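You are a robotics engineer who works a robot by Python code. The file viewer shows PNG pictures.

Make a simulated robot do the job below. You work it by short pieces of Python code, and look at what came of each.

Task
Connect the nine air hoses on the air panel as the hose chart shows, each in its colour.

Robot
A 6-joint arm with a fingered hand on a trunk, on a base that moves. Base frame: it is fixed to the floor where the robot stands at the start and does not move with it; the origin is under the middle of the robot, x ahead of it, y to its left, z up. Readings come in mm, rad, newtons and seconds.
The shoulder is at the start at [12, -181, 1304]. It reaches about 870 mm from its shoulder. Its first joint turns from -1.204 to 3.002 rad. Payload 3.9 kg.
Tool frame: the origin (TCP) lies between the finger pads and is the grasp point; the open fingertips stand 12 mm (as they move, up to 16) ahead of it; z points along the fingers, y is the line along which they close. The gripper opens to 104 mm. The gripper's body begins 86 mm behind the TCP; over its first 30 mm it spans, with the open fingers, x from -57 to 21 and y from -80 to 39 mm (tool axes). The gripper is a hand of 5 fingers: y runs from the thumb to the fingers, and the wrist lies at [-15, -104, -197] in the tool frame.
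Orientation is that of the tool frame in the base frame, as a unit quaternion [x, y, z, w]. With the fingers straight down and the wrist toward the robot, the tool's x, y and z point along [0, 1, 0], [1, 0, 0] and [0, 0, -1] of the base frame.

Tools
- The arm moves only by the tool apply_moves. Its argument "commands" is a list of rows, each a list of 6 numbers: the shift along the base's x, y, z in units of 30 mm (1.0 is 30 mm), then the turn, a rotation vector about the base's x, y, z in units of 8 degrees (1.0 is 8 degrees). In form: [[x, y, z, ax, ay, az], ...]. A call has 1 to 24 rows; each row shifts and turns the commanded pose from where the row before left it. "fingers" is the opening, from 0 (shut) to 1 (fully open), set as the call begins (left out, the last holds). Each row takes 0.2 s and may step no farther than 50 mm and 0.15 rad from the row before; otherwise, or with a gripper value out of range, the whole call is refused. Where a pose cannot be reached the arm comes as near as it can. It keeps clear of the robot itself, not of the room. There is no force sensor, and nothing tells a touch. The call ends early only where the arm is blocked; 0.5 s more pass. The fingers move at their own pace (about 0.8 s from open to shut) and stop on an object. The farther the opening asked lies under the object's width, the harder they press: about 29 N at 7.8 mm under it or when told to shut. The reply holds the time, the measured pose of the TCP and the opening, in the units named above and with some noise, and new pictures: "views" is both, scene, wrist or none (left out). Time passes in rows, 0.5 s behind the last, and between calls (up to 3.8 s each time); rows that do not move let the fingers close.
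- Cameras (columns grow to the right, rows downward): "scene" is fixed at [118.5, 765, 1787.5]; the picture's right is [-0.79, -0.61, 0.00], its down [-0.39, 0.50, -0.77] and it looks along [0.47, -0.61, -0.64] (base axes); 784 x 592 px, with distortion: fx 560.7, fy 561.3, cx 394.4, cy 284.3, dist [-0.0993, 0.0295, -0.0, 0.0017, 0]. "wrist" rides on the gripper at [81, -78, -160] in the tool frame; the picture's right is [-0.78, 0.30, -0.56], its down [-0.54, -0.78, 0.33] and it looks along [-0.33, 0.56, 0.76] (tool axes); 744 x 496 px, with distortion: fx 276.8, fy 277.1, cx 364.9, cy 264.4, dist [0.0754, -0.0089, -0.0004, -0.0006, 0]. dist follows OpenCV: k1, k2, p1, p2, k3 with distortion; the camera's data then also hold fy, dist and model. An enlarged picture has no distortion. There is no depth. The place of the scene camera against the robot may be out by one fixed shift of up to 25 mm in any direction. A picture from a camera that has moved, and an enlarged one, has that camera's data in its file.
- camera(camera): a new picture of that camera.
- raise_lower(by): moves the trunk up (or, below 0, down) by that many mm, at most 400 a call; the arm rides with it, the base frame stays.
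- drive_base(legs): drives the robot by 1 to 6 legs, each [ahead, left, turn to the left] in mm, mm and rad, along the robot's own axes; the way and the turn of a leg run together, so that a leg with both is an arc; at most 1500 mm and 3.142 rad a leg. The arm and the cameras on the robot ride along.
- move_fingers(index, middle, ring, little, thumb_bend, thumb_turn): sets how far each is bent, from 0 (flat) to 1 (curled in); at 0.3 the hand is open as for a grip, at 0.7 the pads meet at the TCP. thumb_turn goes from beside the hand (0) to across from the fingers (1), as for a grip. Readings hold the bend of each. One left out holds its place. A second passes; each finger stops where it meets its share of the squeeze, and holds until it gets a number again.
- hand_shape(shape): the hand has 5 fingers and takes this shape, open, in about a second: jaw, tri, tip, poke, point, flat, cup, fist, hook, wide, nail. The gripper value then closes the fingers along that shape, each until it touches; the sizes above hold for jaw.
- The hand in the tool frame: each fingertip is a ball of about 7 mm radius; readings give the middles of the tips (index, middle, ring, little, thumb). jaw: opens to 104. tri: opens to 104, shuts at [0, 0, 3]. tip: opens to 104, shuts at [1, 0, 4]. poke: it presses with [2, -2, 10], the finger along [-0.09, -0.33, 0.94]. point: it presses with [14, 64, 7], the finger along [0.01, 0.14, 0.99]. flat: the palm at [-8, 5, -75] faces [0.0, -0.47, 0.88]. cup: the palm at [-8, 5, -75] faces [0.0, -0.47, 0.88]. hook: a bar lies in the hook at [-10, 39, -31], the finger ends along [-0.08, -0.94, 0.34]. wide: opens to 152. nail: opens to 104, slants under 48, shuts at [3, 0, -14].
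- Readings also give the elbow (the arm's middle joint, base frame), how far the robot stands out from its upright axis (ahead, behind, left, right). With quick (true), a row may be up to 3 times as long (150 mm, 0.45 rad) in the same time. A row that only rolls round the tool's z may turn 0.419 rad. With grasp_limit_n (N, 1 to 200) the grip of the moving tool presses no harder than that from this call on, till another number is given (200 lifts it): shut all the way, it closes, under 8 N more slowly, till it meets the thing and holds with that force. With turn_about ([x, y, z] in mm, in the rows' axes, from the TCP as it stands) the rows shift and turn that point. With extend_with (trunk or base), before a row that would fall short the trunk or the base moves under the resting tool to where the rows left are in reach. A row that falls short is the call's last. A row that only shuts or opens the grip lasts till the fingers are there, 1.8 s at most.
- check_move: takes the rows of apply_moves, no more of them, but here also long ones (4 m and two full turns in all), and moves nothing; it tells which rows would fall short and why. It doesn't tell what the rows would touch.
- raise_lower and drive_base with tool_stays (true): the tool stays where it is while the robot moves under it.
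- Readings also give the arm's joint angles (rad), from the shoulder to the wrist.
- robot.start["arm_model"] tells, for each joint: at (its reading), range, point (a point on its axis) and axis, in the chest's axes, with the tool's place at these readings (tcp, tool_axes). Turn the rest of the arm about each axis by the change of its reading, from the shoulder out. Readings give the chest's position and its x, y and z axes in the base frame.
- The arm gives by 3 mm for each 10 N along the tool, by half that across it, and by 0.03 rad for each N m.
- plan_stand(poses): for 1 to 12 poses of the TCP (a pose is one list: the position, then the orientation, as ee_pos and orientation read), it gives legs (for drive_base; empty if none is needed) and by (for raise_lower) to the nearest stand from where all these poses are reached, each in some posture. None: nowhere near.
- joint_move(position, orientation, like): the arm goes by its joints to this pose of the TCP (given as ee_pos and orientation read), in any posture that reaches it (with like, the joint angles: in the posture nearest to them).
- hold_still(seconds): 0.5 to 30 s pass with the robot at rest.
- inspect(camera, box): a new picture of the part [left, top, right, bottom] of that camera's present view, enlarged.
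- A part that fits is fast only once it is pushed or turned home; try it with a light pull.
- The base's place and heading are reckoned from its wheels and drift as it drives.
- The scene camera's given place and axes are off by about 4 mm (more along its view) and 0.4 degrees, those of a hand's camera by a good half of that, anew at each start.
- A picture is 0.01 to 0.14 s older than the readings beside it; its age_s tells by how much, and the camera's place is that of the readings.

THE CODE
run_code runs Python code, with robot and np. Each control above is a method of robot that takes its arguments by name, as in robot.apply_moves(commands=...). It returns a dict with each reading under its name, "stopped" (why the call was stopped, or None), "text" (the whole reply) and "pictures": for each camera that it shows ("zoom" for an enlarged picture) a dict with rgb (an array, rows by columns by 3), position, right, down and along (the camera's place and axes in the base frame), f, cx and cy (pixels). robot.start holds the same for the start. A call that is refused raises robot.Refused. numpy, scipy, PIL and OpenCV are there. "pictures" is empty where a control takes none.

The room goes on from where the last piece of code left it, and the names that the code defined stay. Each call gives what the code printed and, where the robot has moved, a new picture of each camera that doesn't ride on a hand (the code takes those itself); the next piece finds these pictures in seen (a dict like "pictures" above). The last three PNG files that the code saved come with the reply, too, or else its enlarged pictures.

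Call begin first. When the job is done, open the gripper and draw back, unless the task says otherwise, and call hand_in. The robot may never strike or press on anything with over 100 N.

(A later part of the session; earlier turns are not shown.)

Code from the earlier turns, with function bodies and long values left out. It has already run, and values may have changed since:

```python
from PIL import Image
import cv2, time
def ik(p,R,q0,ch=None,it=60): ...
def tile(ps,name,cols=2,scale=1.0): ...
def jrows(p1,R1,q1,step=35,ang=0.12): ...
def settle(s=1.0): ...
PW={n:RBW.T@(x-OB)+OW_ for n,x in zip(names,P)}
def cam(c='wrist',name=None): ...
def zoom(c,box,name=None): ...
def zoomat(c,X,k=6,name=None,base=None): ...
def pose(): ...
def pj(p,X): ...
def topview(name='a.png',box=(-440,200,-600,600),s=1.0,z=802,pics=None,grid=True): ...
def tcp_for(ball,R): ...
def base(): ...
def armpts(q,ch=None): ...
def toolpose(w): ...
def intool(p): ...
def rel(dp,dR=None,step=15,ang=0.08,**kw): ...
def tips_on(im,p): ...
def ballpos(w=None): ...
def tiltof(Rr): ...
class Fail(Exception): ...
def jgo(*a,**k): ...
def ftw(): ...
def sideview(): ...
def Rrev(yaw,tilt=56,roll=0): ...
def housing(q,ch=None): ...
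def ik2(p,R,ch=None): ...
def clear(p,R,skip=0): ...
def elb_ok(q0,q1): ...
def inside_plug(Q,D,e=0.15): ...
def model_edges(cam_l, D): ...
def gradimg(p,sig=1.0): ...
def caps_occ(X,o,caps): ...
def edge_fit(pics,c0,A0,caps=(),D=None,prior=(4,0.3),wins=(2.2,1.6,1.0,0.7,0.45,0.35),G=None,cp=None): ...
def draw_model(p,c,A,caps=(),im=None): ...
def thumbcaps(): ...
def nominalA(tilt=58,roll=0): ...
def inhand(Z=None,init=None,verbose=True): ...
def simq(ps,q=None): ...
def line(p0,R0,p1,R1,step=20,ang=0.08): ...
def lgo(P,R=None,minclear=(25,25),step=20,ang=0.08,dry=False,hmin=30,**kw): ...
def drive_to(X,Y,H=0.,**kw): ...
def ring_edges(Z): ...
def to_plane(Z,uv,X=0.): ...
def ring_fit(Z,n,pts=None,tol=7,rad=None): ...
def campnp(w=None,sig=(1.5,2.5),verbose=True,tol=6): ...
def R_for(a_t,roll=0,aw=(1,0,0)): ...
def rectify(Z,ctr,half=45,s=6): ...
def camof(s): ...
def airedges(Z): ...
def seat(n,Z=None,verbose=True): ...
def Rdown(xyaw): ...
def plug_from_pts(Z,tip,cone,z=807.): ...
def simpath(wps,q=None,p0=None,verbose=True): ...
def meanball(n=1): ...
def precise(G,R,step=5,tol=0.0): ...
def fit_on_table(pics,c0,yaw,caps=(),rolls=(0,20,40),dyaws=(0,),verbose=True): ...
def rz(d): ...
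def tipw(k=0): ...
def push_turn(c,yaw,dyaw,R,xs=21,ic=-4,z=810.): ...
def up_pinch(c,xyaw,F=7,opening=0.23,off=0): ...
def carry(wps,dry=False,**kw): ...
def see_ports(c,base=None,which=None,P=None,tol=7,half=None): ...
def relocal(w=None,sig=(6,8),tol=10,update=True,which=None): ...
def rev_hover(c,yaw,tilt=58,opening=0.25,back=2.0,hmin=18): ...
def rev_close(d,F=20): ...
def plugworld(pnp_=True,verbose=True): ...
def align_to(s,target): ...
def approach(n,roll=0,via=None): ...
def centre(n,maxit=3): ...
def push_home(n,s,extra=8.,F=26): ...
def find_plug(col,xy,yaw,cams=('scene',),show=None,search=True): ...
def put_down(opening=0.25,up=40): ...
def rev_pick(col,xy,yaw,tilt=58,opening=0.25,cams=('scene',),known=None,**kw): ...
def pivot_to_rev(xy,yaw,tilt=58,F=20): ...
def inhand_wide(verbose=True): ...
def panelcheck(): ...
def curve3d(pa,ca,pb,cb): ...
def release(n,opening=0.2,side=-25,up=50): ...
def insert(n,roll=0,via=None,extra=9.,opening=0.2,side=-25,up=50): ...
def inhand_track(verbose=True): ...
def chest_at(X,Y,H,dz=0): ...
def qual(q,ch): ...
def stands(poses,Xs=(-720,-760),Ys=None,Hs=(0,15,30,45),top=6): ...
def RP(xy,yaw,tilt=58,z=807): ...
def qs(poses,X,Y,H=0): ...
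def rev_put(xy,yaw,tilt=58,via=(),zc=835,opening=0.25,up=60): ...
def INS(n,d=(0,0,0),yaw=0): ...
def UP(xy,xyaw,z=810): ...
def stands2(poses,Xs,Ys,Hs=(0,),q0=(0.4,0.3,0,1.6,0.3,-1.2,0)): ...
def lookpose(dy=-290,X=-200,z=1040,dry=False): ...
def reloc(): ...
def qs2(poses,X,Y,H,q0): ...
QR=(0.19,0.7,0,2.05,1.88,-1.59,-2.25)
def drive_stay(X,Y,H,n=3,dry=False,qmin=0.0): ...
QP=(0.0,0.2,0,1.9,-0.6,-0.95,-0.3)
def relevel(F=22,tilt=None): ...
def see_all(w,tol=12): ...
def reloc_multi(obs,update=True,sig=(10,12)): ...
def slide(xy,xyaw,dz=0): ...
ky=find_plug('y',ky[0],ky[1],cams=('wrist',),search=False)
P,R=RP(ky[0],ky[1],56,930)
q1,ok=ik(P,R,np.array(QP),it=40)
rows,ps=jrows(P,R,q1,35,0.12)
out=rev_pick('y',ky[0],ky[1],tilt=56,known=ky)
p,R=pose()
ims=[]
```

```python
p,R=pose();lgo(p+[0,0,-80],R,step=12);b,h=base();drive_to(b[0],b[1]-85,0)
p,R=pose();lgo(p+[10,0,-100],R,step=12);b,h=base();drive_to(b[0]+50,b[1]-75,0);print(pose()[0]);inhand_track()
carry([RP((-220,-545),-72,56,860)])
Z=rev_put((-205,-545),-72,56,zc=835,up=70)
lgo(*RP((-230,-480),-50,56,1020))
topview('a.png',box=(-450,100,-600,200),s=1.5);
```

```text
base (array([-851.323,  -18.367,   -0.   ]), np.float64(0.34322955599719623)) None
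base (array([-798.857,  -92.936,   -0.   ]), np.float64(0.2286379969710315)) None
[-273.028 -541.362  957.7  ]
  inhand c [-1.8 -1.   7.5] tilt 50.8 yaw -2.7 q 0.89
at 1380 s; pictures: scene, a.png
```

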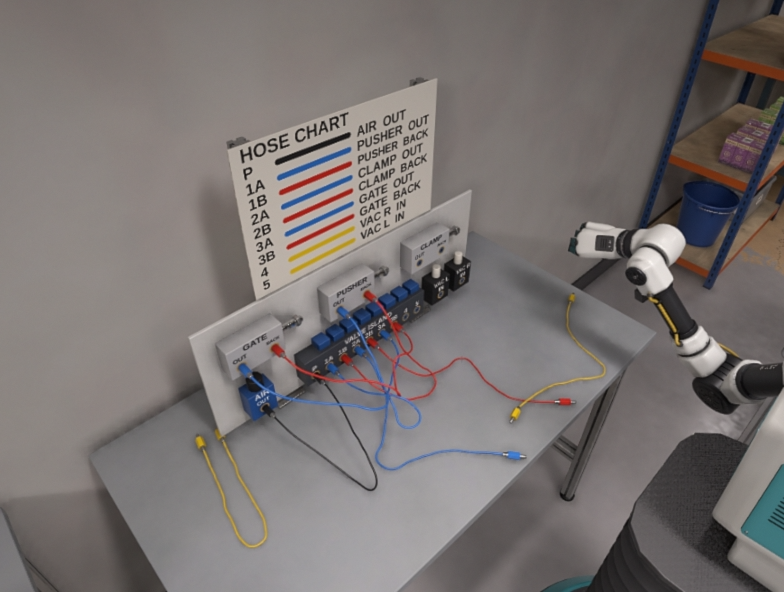

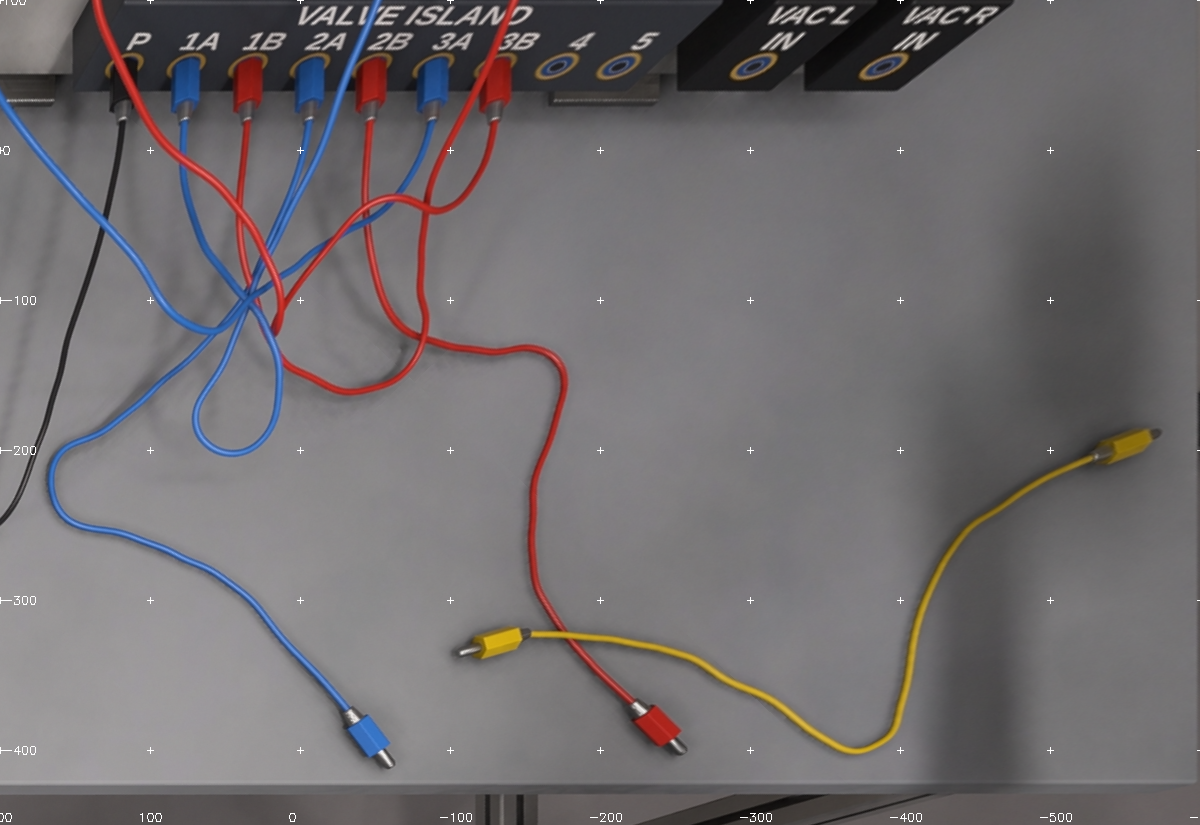

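```python
ky=find_plug('y',(-329,-128),108);print(ky[:2])
PS=[RP(ky[0],ky[1],58,900),RP(ky[0],ky[1]),RP((-290,-150),75,58,870)]
o=stands2(PS,Xs=(-750,-790),Ys=range(-520,-200,40),Hs=(50,58,65),q0=QR);Image.fromarray(ky[2]).save('a.png')
```

```text
plug [-329.96  -126.596  806.518] yaw 105.9 pitch 0.3 score 119/157
(array([-330.159, -126.211,  807.052]), np.float64(105.94376591366249))
(0.31, -750, -520, 65, [0.13, 0.49, 1.39, 1.51, -1.64, -2.54], [0.51, 0.75, 1.93, 1.71, -0.98, -1.96])
(0.26, -750, -440, 58, [0.04, 0.5, 1.54, 1.64, -1.69, -2.53], [0.42, 0.83, 2.02, 1.79, -0.97, -2.04])
(0.25, -790, -520, 65, [0.2, 0.51, 1.19, 1.6, -1.7, -2.64], [0.6, 0.79, 1.79, 1.72, -1.02, -2.07])
(0.21, -750, -480, 58, [0.18, 0.39, 1.42, 1.47, -1.74, -2.55], [0.53, 0.63, 1.95, 1.66, -1.14, -2.0])
at 1380 s; pictures: a.png
```

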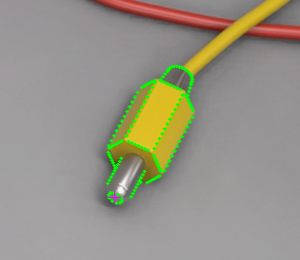

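```python
lookpose(z=1080);drive_to(-755,-440,0);reloc();drive_to(-755,-440,58);reloc();print(pose()[0])
P,R=RP(ky[0],ky[1],58,930);q1,ok=ik(P,R,np.array(QR),it=40)
rows,ps=jrows(P,R,q1,35,0.12);print(np.array([p for p,_ in ps])[::3].round())
jgo(P,R,q1);settle(0.5)
kw_=find_plug('y',ky[0],ky[1],cams=('wrist',),search=False);print(kw_[:2]);Image.fromarray(kw_[2]).save('a.png')
```

```text
base (array([-755.793, -440.714,   -0.   ]), np.float64(0.34322955599719623)) None
too few ports []
too few ports []
(array([-755.793, -440.714,   -0.   ]), np.float64(0.34322955599719623))
base (array([-759.355, -445.661,   -0.   ]), np.float64(57.75360062810569)) None
relocal ['2A', '2B', '4', '5', 'CO', 'CB'] [ 4.8  4.9  0.2  1.3  1.4 -6.6] cost 0.9
relocal ['2A', '2B', '4', '5', 'CO', 'CB'] [-0.3  0.5  0.2  1.   1.  -1.4] cost 0.5
(array([-756.475, -437.102,   -0.   ]), np.float64(57.182013694476794))
[-215.788 -133.704 1080.3  ]
[[-216. -134. 1080.]
 [-224. -133. 1040.]
 [-233. -134. 1006.]
 [-245. -134.  977.]
 [-261. -133.  954.]
 [-281. -131.  936.]
 [-304. -129.  928.]
 [-329. -129.  931.]]
plug [-330.266 -123.761  806.852] yaw 111.3 pitch 5.2 score 37/163
(array([-329.411, -124.807,  807.822]), np.float64(111.27478600852046))
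at 1395 s; pictures: scene, a.png
```

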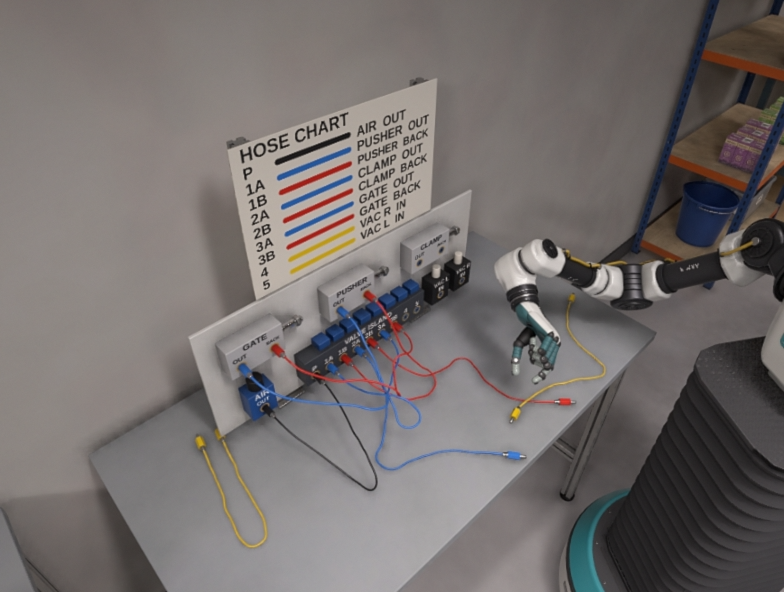

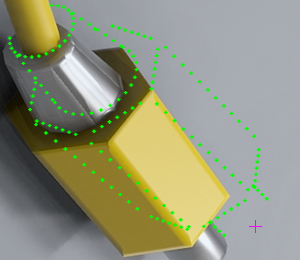

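```python
kw_=find_plug('y',ky[0],ky[1],cams=('wrist',));print(kw_[:2]);Image.fromarray(kw_[2]).save('a.png')
ks=find_plug('y',ky[0],ky[1]);print(ks[:2]);reloc()
kw_=find_plug('y',ky[0],ky[1],cams=('wrist',));print(kw_[:2])
```

```text
plug [-326.42  -122.447  805.62 ] yaw 105.8 pitch 0.2 score 141/165
(array([-325.222, -123.972,  807.034]), np.float64(105.80214720877478))
plug [-329.978 -126.321  806.591] yaw 106.0 pitch 0.3 score 117/157
(array([-330.146, -125.998,  807.04 ]), np.float64(105.97732387706388))
too few ports []
too few ports []
(array([-756.573, -437.124,   -0.   ]), np.float64(57.182013694476794))
plug [-326.329 -122.581  805.706] yaw 105.9 pitch 0.1 score 140/165
(array([-325.226, -123.985,  807.008]), np.float64(105.91776490595923))
at 1396 s; pictures: scene, a.png
```

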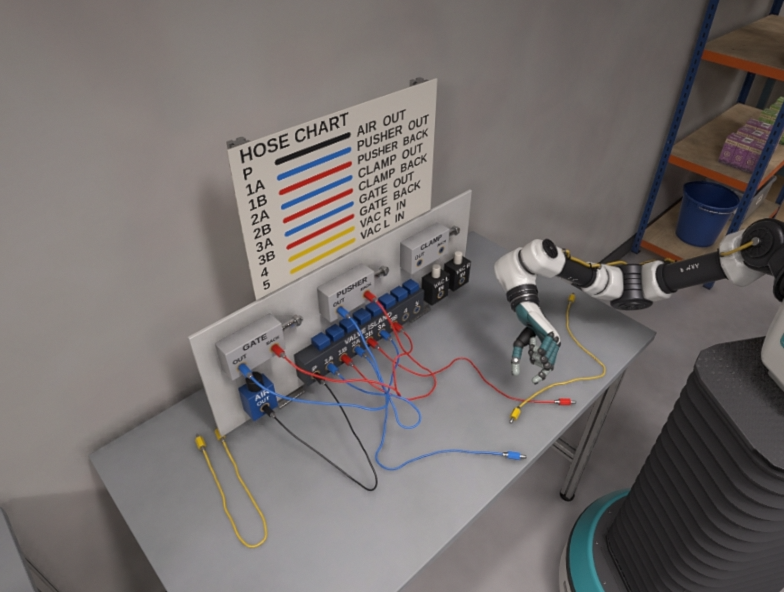

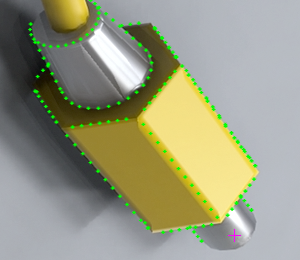

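```python
out=rev_pick('y',kw_[0],kw_[1],tilt=58,known=kw_);
rel([0,0,40],step=10);lgo(*RP((-295,-150),78,58,865));out.append(inhand_track()[2][60:440,170:570]);tile(out,'a.png',4)
drive_stay(-755,-250,30,dry=True)
```

```text
plug [-327.351 -124.634  806.298] yaw 106.4 pitch -0.2 score 134/157
 wrist offset [-1.519 -1.382 -0.539]
ball z 808.2 widths 12.7 12.3
inhand c [-0.594 -3.51   4.651] tilt 56.2 yaw -10.5 tip [-14.805  -8.265  25.898] score 73/106
  inhand c [-0.8 -1.1  5.9] tilt 58.0 yaw -1.0 q 0.87
  inhand c [-1.7 -0.6  6.6] tilt 57.6 yaw -0.6 q 0.85
(0.24, [0.28, 0.43, 1.91, 1.43, -1.41, -2.1])
(0.39, [0.11, 0.71, 2.01, 1.67, -1.22, -2.14])
(0.17, [0.3, 0.35, 1.92, 1.45, -1.56, -2.16])
(0.4, [0.16, 0.63, 2.0, 1.68, -1.39, -2.2])
(0.13, [0.33, 0.29, 1.9, 1.47, -1.71, -2.21])
(0.37, [0.22, 0.55, 1.96, 1.7, -1.58, -2.25])
at 1407 s; pictures: scene, a.png
```

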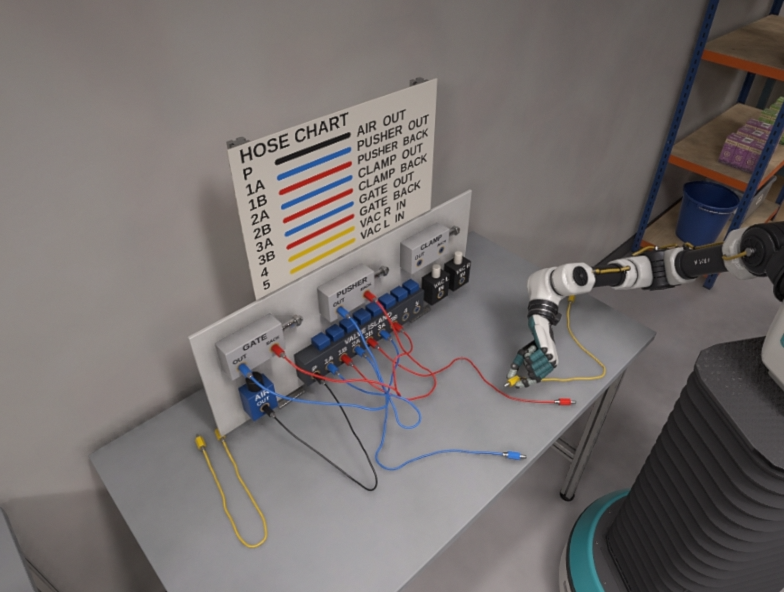

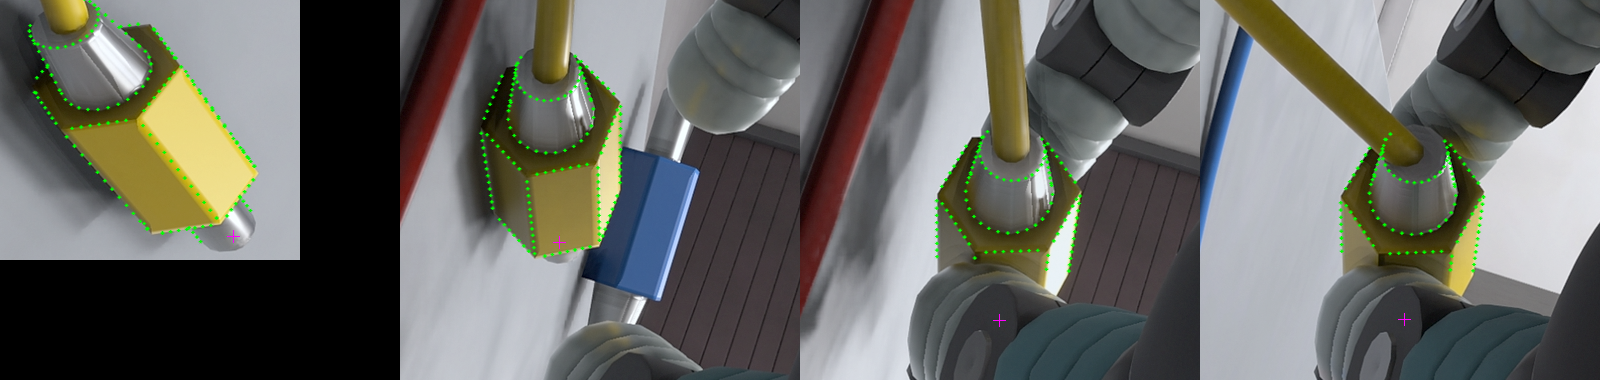

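```python
drive_stay(-755,-250,30)
ims=[]
for xy,yw,z in (((-270,-140),62,830),((-245,-125),55,820),((-225,-125),40,820)):
    carry([RP(xy,yw,58,z)]);settle(0.7);ims.append(inhand_track()[2])
tile(ims,'a.png',3,0.7);w=cam('wrist','w.png')
```

```text
base (array([-752.486, -246.704,   -0.   ]), np.float64(29.909222646249603)) None tool moved [ 0.4 -2.8 -1. ] [ 0.22  0.56  0.    1.95  1.7  -1.58 -2.26]
  inhand c [-1.4 -0.3  6.7] tilt 57.0 yaw -2.1 q 0.92
  inhand c [-1.3 -0.4  6.4] tilt 57.1 yaw -2.1 q 0.91
  inhand c [-1.4 -0.2  6.7] tilt 57.2 yaw -2.1 q 0.92
at 1422 s; pictures: scene, a.png, w.png
```

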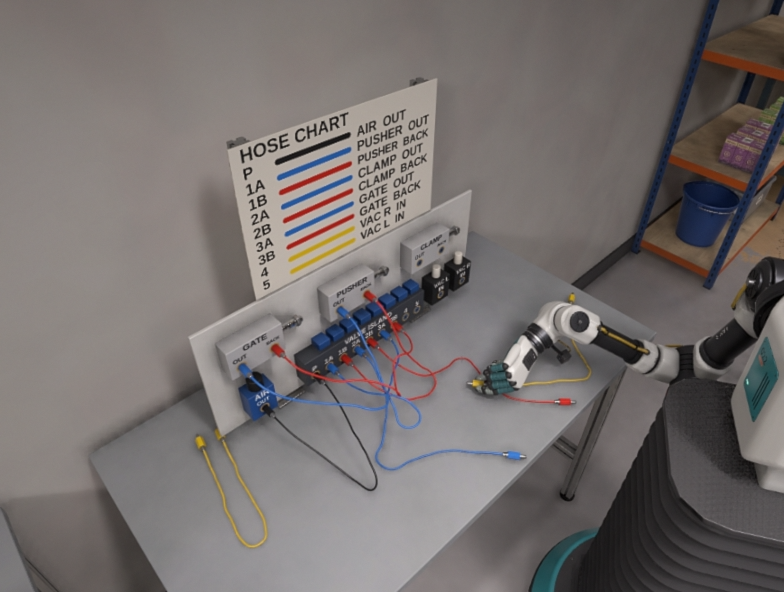

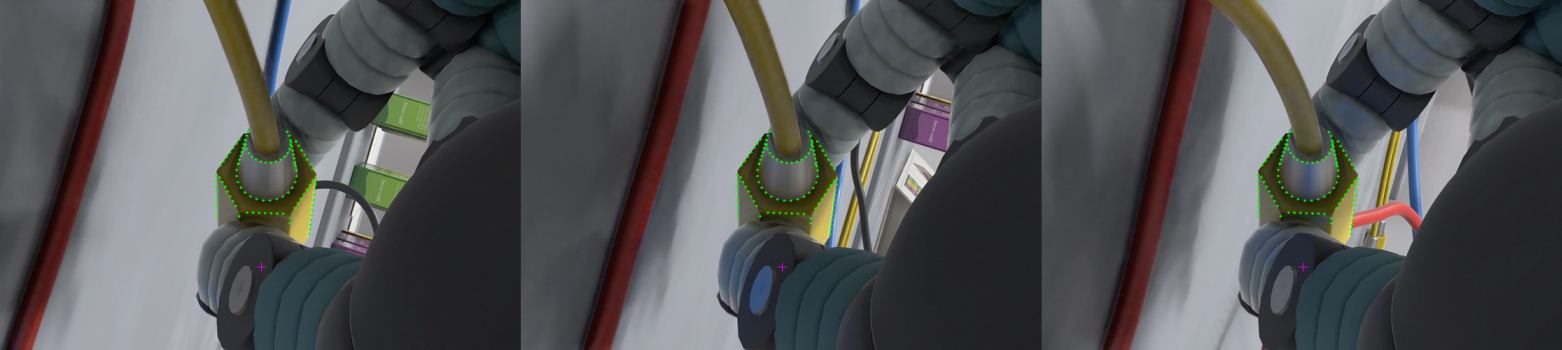

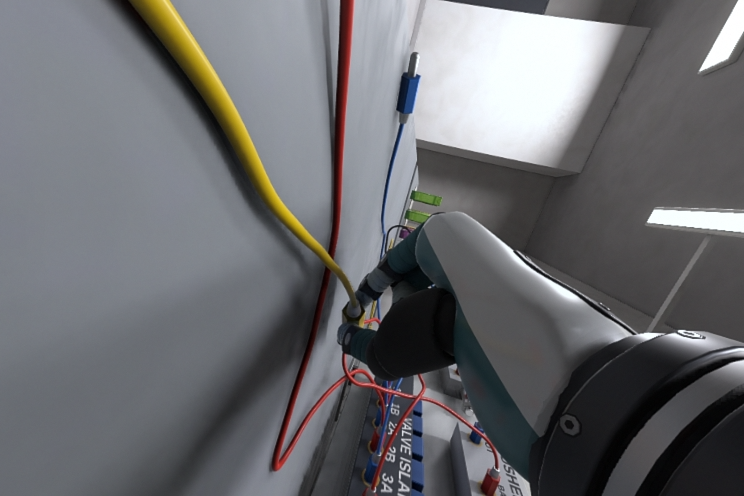

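```python
lgo(*RP((-190,-185),30,58,870))
drive_stay(-725,-10,0)
lgo(*RP((-130,-205),5,58,890))
drive_stay(-720,110,0,n=1);reloc();inhand_track();w=cam('wrist','w.png')
```

```text
base (array([-722.527,   -4.89 ,   -0.   ]), np.float64(-0.11376581860553091)) None tool moved [-0.2 -4.  -0.4] [ 0.34  0.48  0.    1.81  1.5  -1.42 -2.14]
base (array([-721.101,  106.381,   -0.   ]), np.float64(-0.22835737763169567)) None tool moved [0.2 0.6 0.1] [ 0.35  0.68  0.    1.71  1.46 -1.08 -1.98]
relocal ['CB', 'VL'] [-0.9  7.3  0.1  2.6  0.3  2.5] cost 0.8
relocal ['CB', 'VL'] [-0.   0.1  0.1  3.   0.4 -0.2] cost 0.7
(array([-722.921,  112.701,   -0.   ]), np.float64(-0.1012504763965587))
  inhand c [-0.8 -1.   6. ] tilt 54.7 yaw -2.0 q 0.92
at 1441 s; pictures: scene, w.png
```

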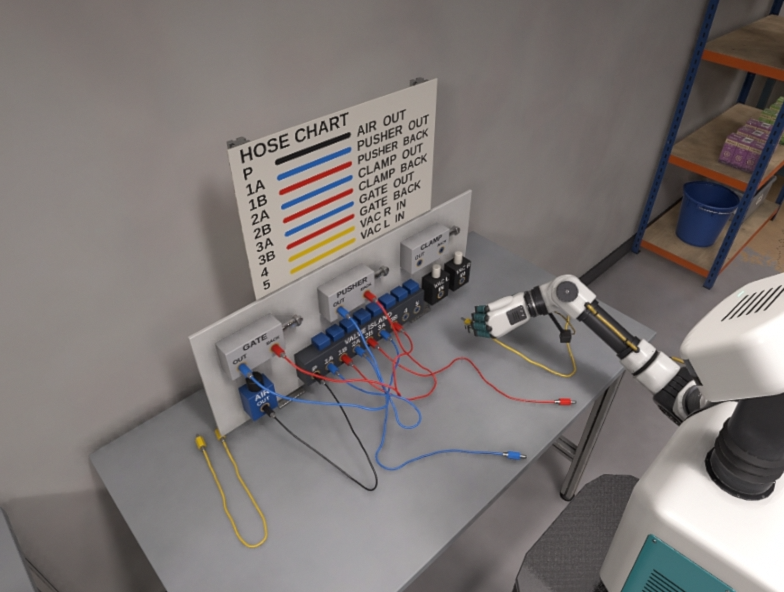

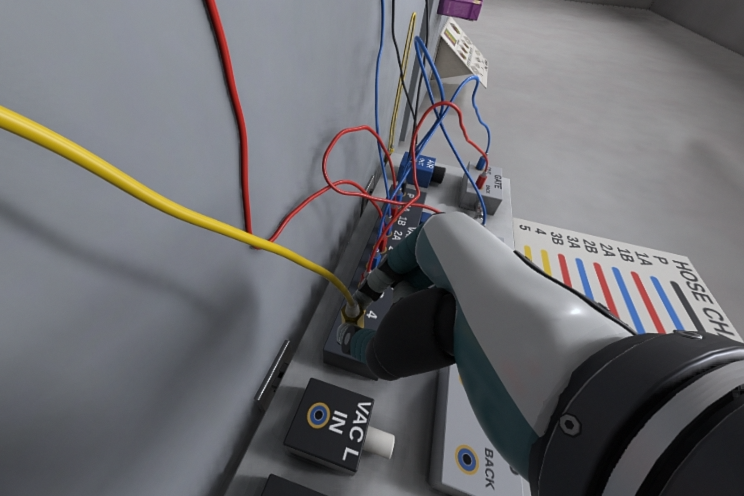

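```python
out=insert('4',via=[-45,-50,22],side=-130,up=30);tile(out,'b.png',3)
p,R=pose();lgo(p+[-70,0,130],R);lookpose(dy=-200,z=1100)
topview('a.png',box=(-450,100,-600,200),s=1.5);
```

```text
inhand c [-1.2 -0.9  6. ] tilt 54.7 yaw -1.7 q 0.89
  pnp {'2A': 0.4, '2B': 0.5, '3A': 0.6, '4': 0.9, '5': 1.0, 'PO': 0.7, 'CO': 0.5} [-0.1 -3.   0.2  2.4  0.4 11.7] cost 13.0
pre [-24.1  -1.1  23.7] [1.    0.019 0.003]
  inhand c [-1.1 -1.   5.8] tilt 54.7 yaw -1.9 q 0.89
  pnp {'5': 1.0, 'PO': 0.6} [-2.1 -2.1 -0.8  0.1 -1.3  4. ] cost 5.6
at6 [-8.2 -0.  -0.4] [ 1.    -0.01  -0.003]
  5.00   2.80  -2.20  -0.50  52.00   0.82
 11.00   6.60  -2.00   0.20  52.00   0.84
 17.00   9.10  -2.70  -1.10  52.00   0.82
 23.00  12.00  -1.00  -1.80  54.00   0.82
 26.00  12.40  -1.10  -0.50  54.00   0.79
 15.50  13.20  -1.20  -0.80  54.00   0.82
seat 4 gap 1.53 roll 28 pitch 1.3 yaw 0.2 score 3.60
at 1466 s; pictures: scene, b.png, a.png
```

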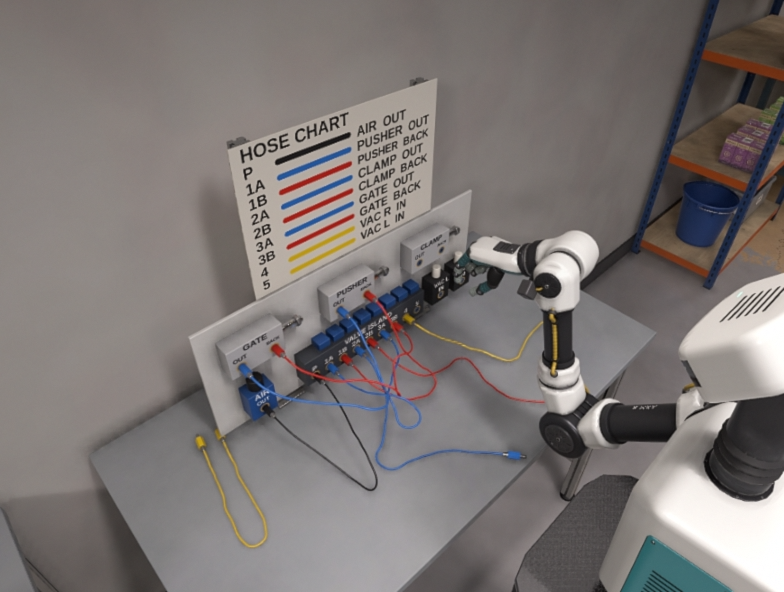

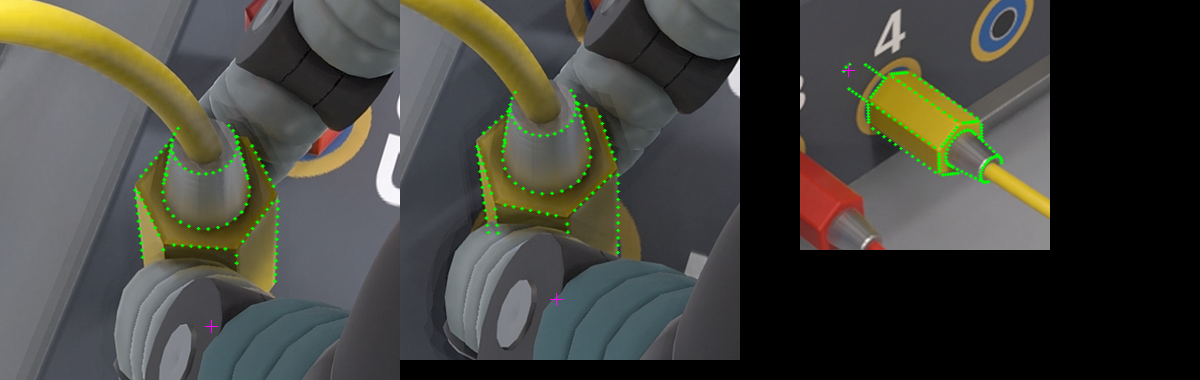

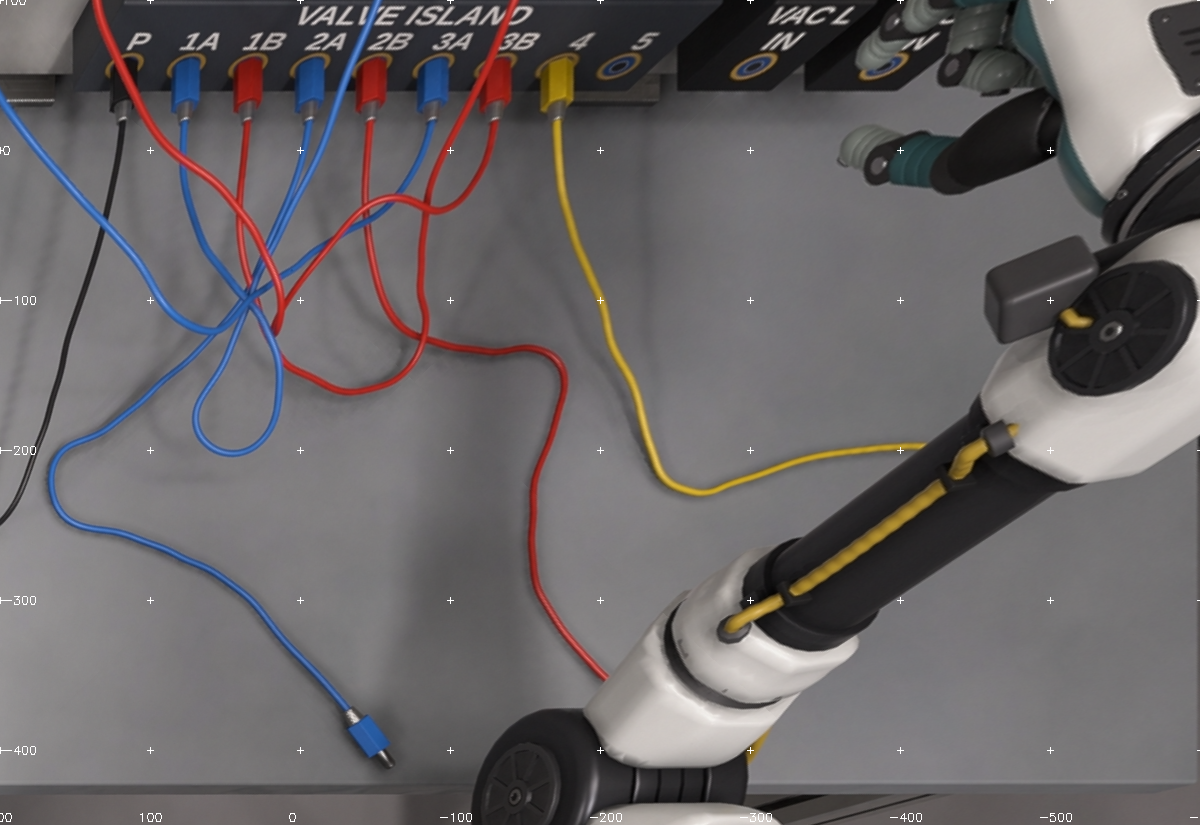

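```python
def portcrop(n,k=12,half=70,sc=2.5):
    Z=zoomat('scene',PW[n]+[-10,0,0],k);u=pj(Z,PW[n]+[-6,0,0])[0].astype(int);im=Z['rgb'][u[1]-half:u[1]+half,u[0]-half:u[0]+half]
    return cv2.resize(im,None,fx=sc,fy=sc,interpolation=cv2.INTER_CUBIC)
tile([portcrop(n,half=90,sc=2) for n in ('1B','2A','3A','4')],'a.png',4)
for i in range(3): seat('4');seat('3A')
```

```text
seat 4 gap 1.59 roll 28 pitch 1.3 yaw 0.2 score 3.51
seat 3A gap 0.52 roll 29 pitch -1.0 yaw 0.5 score 3.03
seat 4 gap 1.56 roll 28 pitch 1.3 yaw 0.2 score 3.51
seat 3A gap 0.48 roll 28 pitch -1.1 yaw 0.6 score 3.03
seat 4 gap 1.58 roll 28 pitch 1.3 yaw 0.2 score 3.51
seat 3A gap 0.51 roll 29 pitch -1.1 yaw 0.5 score 3.03
at 1466 s; pictures: a.png
```

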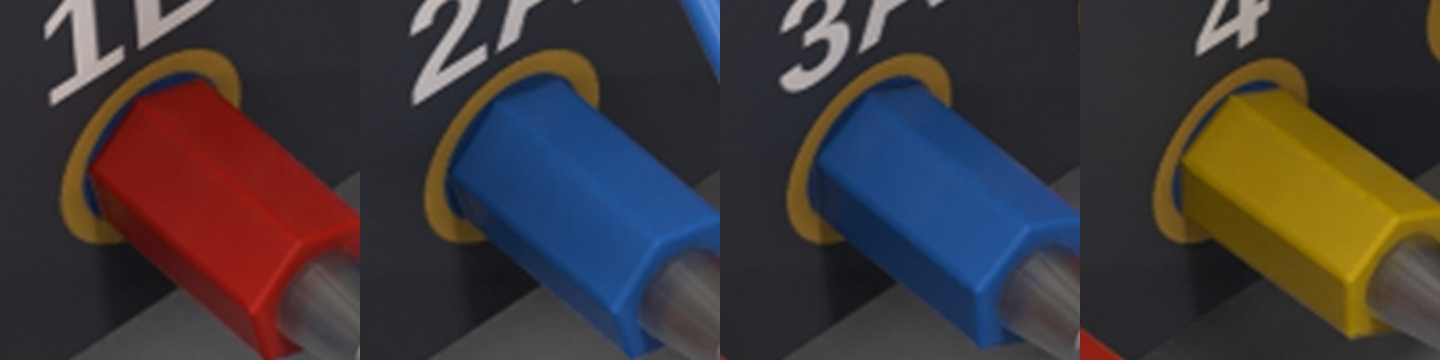

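```python
drive_to(-725,-70,0);lookpose(dy=-330,z=1080,X=-220);reloc()
topview('a.png',box=(-450,100,-600,200),s=1.5);
```

```text
base (array([-728.763,  -66.428,   -0.   ]), np.float64(-0.38772937396197055)) None
relocal ['3B', '4', '5', 'PB', 'CO', 'CB', 'VL', 'VR'] [ 2.8 -4.5  2.3 -0.7  1.6 14.1] cost 2.8
relocal ['3B', '4', '5', 'PB', 'CO', 'CB', 'VL', 'VR'] [-0.1 -0.3  2.2 -0.4  1.4  0.5] cost 1.7
(array([-730.121,  -76.48 ,    0.   ]), np.float64(0.4472629827036383))
at 1471 s; pictures: scene, a.png
```

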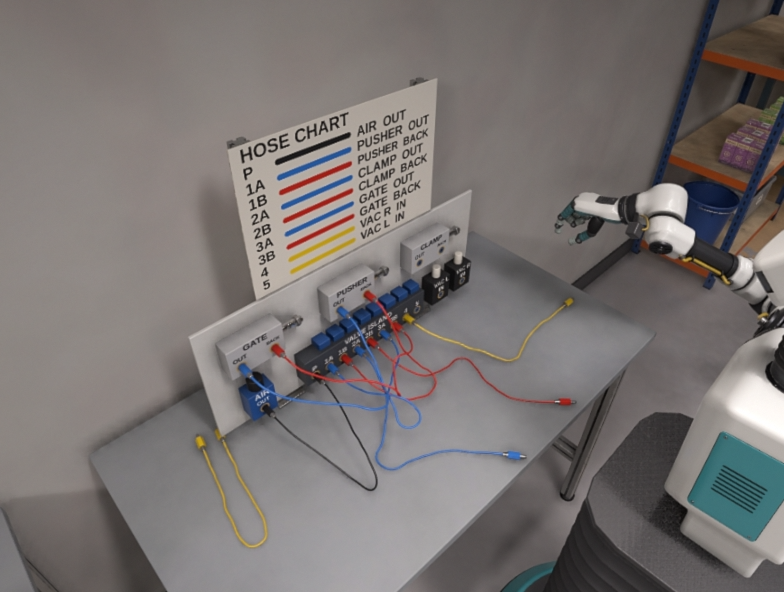

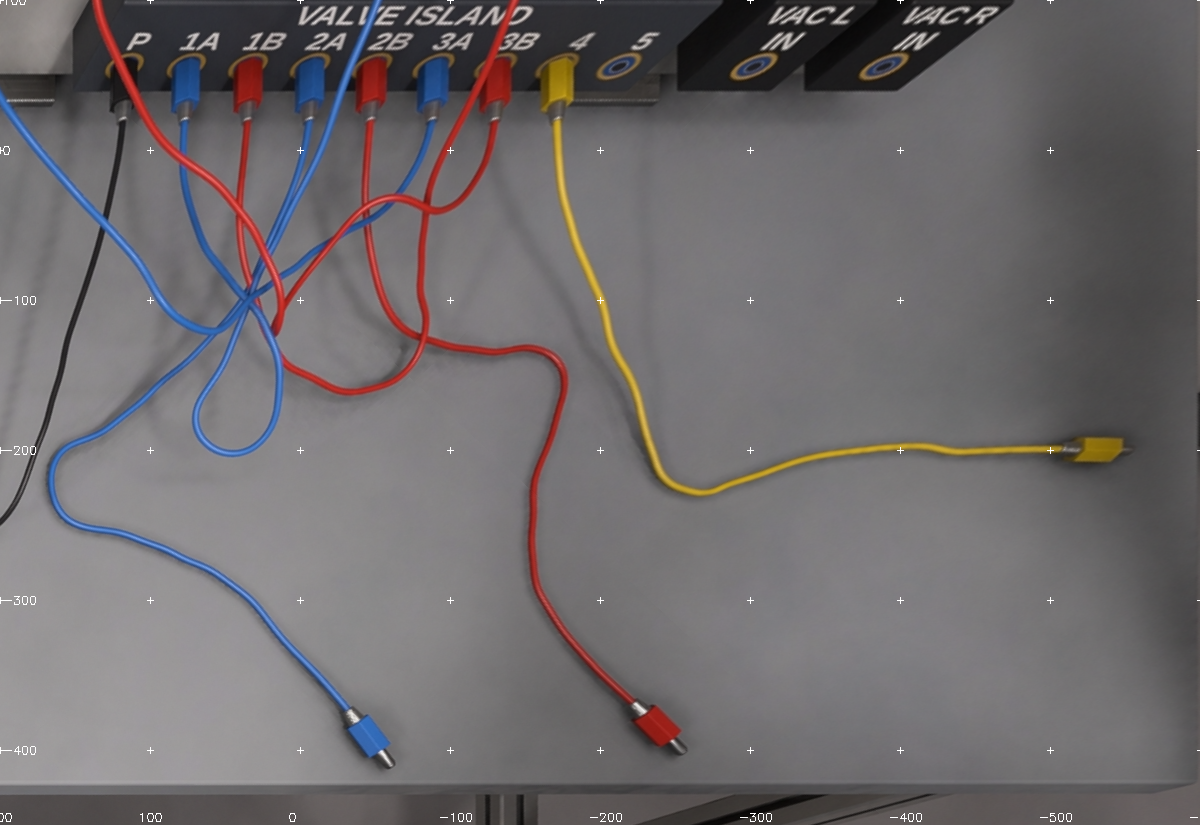

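```python
ky=find_plug('y',(-201,-525),-90);print(ky[:2])
qs2([RP(ky[0],ky[1],55,900),RP(ky[0],ky[1],55),RP((-170,-460),-50,56,870),RP((-120,-370),-10,56,895),INS('VR'),INS('VR',(14,0,0))],*base()[0][:2],0,QP)
P,R=RP(ky[0],ky[1],55,920);q1,ok=ik(P,R,np.array(QP),it=40);jgo(P,R,q1)
out=rev_pick('y',ky[0],ky[1],tilt=55,known=ky);tile(out,'a.png',3)
```

```text
plug [-202.118 -522.061  806.839] yaw -91.6 pitch 0.4 score 141/183
(array([-202.229, -521.813,  807.059]), np.float64(-91.60761878810666))
(np.float64(-730.1213799579343), np.float64(-76.48037592602778), 0)
   (True, 0.38, [0.36, 0.2, 1.7, -0.6, -1.24, -0.32], [124.0, 230.0], [-574.0, -325.0, 890.0])
   (True, 0.06, [0.27, 0.18, 1.49, -0.72, -1.01, -0.1], [24.0, 247.0], [-601.0, -317.0, 879.0])
   (True, 0.45, [0.14, 0.36, 1.91, 0.08, -0.9, -0.86], [122.0, 306.0], [-641.0, -375.0, 886.0])
   (True, 0.55, [0.32, 0.51, 1.85, 0.99, -1.03, -1.6], [161.0, 236.0], [-592.0, -420.0, 921.0])
   (True, 0.47, [0.65, 0.29, 1.37, 1.05, -1.12, -2.01], [131.0, 136.0], [-495.0, -352.0, 944.0])
   (True, 0.46, [0.71, 0.28, 1.29, 1.05, -1.12, -2.05], [131.0, 123.0], [-481.0, -348.0, 954.0])
plug [-201.409 -521.412  807.154] yaw -90.9 pitch -0.1 score 129/156
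 wrist offset [0.854 0.316 0.074]
ball z 807.8 widths 9.7 9.7
inhand c [ 0.358 -1.415  5.242] tilt 54.9 yaw 0.7 tip [-14.583  -1.112  26.518] score 101/114
  inhand c [ 0.4 -1.4  5.3] tilt 54.9 yaw 0.7 q 0.89
at 1482 s; pictures: scene, a.png
```

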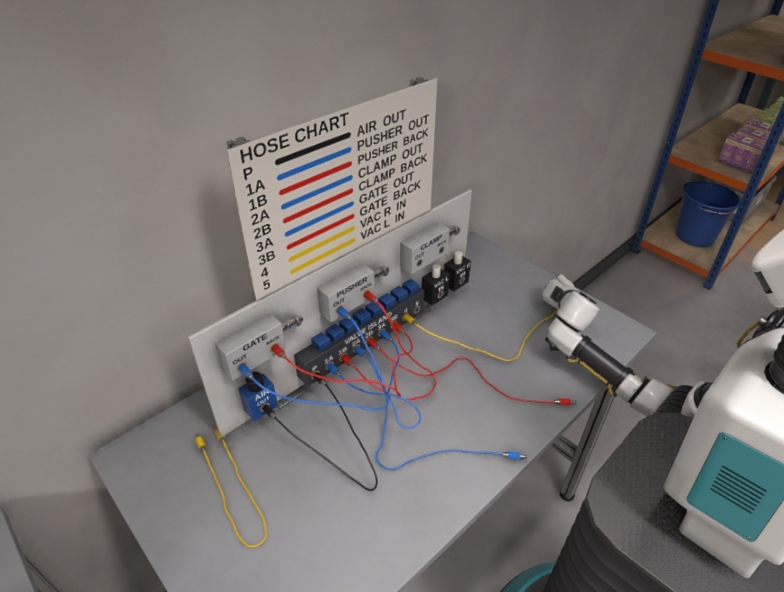

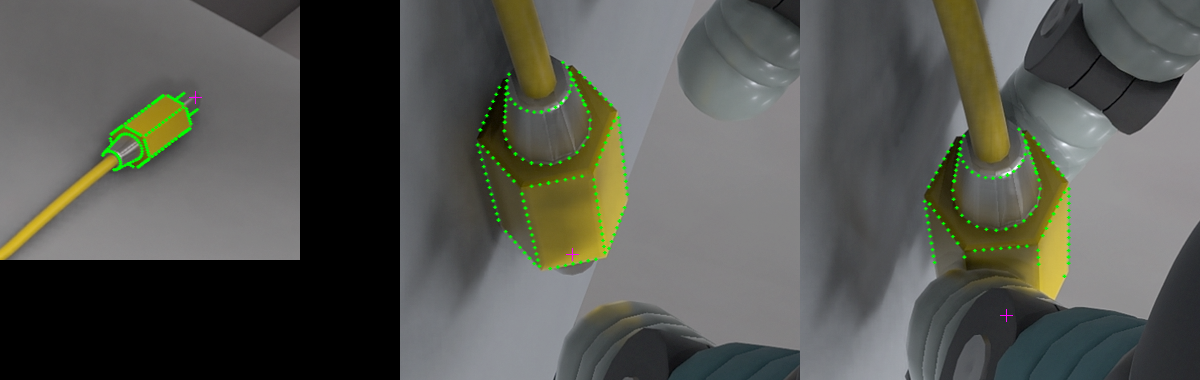

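```python
rel([0,0,25],step=10)
carry([RP((-170,-470),-55,56,865),RP((-130,-400),-20,56,890),RP((-85,-335),0,56,905)]);inhand_track();reloc()
out=insert('VR',side=-60,up=50);tile(out,'a.png',3)
```

```text
inhand c [ 0.2 -1.6  4.8] tilt 52.4 yaw -2.7 q 0.90
relocal ['4', '5', 'PB', 'VL', 'VR'] [ 0.   0.4 -0.7  2.3  0.7 -0.5] cost 1.5
relocal ['4', '5', 'PB', 'VL', 'VR'] [ 0.  -0.  -0.6  2.3  0.8  0.1] cost 1.6
(array([-729.955,  -75.899,    0.   ]), np.float64(0.4247125606173258))
  inhand c [ 0.  -1.7  4.7] tilt 52.2 yaw -0.7 q 0.91
  pnp {'4': 0.4, '5': 1.0, 'PO': 0.7, 'PB': 0.5, 'CO': 0.6, 'VL': 1.0, 'VR': 0.8} [-1.1 -0.6 -0.2  2.3 -0.7  1. ] cost 3.7
pre [-24.    0.6  22.5] [0.999 0.041 0.003]
  inhand c [ 0.3 -1.1  4.7] tilt 52.6 yaw -3.8 q 0.88
  pnp {'4': 0.4, '5': 1.0, 'PO': 0.7, 'PB': 0.5, 'CO': 1.0, 'VL': 0.5} [ 0.3  0.4  0.9  2.1 -0.1  0.7] cost 2.0
at6 [-6.  -0.1 -1. ] [ 0.999 -0.054 -0.003]
  inhand c [-0.  -1.4  5.3] tilt 51.5 yaw -5.0 q 0.88
  pnp {'4': 0.4, '5': 1.0, 'PO': 0.7, 'PB': 0.5, 'CO': 1.0, 'VL': 0.6} [-0.5 -0.3 -0.3  1.6  0.7  1.8] cost 3.2
at6b [-5.  -1.3  0.4] [ 0.997 -0.076  0.016]
  inhand c [-0.  -1.4  5.3] tilt 51.5 yaw -5.0 q 0.88
  pnp {'4': 0.4, '5': 1.0, 'PO': 0.7, 'PB': 0.5, 'CO': 1.0, 'VL': 0.6} [-0.5 -0.3 -0.3  1.6  0.7  1.8] cost 3.2
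 centre [-5.  -1.3  0.4] [ 0.997 -0.076  0.016]
  inhand c [-0.  -1.4  5.3] tilt 51.3 yaw -5.0 q 0.87
  pnp {'4': 0.4, '5': 1.0, 'PO': 0.7, 'PB': 0.5, 'CO': 1.0, 'VL': 0.4} [-0.4 -0.2  0.4  2.5  1.   0.1] cost 1.9
 centre [-6.  -0.1  0.2] [ 1.     0.003 -0.001]
  5.00   3.80  -1.40  -0.10  50.00   0.85
 11.00   8.80  -1.00  -0.20  51.00   0.87
 17.00  13.00   0.70  -0.50  51.00   0.86
 23.00  14.50   0.10   0.40  51.00   0.87
 15.50  15.40   0.40  -0.70  51.00   0.88
seat VR gap 1.39 roll 20 pitch 1.6 yaw 0.7 score 3.49
at 1508 s; pictures: scene, a.png
```

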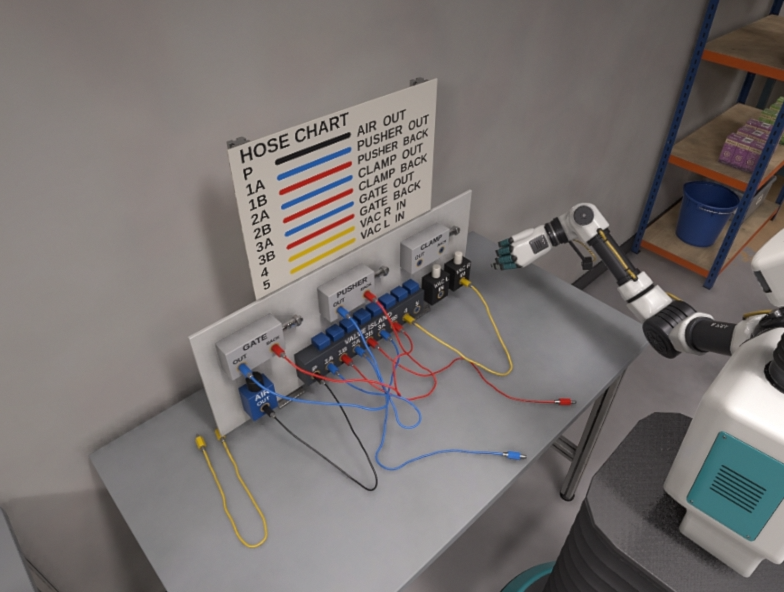

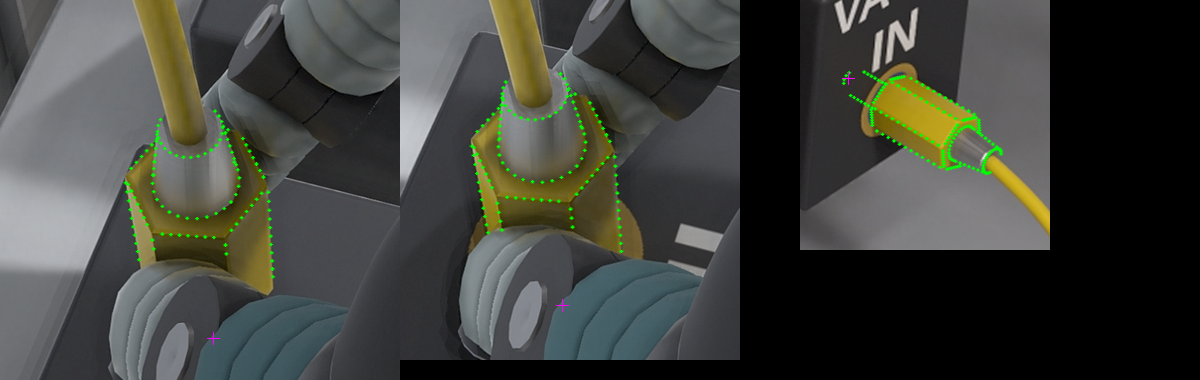

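```python
p,R=pose();lgo(p+[-70,0,130],R);lookpose(dy=-290,z=1110,X=-220)
PS=[UP((-172,432),110),UP((-280,440),115),UP((-385,450),125),UP((-385,520),145)]
o=stands2(PS,Xs=(-800,-850,-900),Ys=range(560,860,40),Hs=(0,))
topview('a.png',box=(-300,120,280,560),s=2);
```

```text
(0.35, -850, 760, 0, [0.13, 0.27, 0.92, 0.5, -1.6, -0.64], [0.9, 0.66, 1.97, 0.94, -1.2, -0.33])
(0.32, -850, 800, 0, [0.11, 0.33, 0.77, 0.57, -1.52, -0.67], [0.97, 0.8, 1.9, 1.07, -1.16, -0.37])
(0.27, -850, 720, 0, [0.16, 0.2, 1.01, 0.43, -1.68, -0.65], [0.86, 0.5, 2.02, 0.79, -1.22, -0.32])
(0.26, -800, 760, 0, [-0.11, 0.32, 1.28, 0.55, -1.5, -0.55], [0.68, 0.88, 2.14, 1.01, -1.12, -0.18])
at 1514 s; pictures: scene, a.png
```

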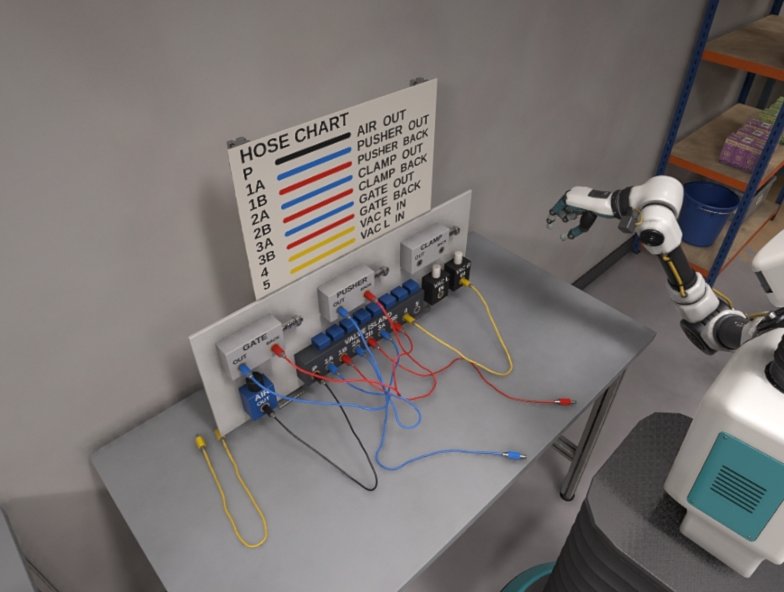

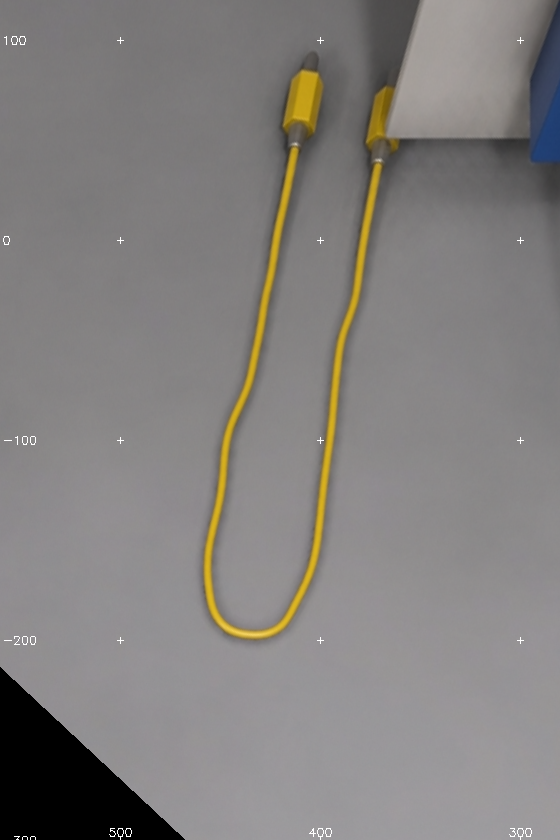

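```python
drive_to(-850,745,0)
P,R=UP((-230,430),110,960);q1,ok=ik(P,R,np.array([0.5,0.5,0,1.4,0.7,-1.3,-0.5]),it=40);jgo(P,R,q1,fingers=0.08);settle(0.5)
w=cam('wrist','w.png');relocal(w,sig=(12,14),tol=22);reloc()
```

```text
base (array([-850.846,  741.549,    0.   ]), np.float64(0.19552944256499794)) None
relocal ['GO', 'GB'] [-0.9  2.6 -0.1 -0.3  0.1  5. ] cost 0.1
relocal ['GO', 'GB'] [-0.4 -0.2 -0.  -0.2  0.   1. ] cost 0.0
relocal ['GO', 'GB'] [-0.1 -0.2 -0.  -0.2  0.   0.6] cost 0.0
(array([-853.967,  740.176,    0.   ]), np.float64(0.5731330868516699))
at 1522 s; pictures: scene, w.png
```

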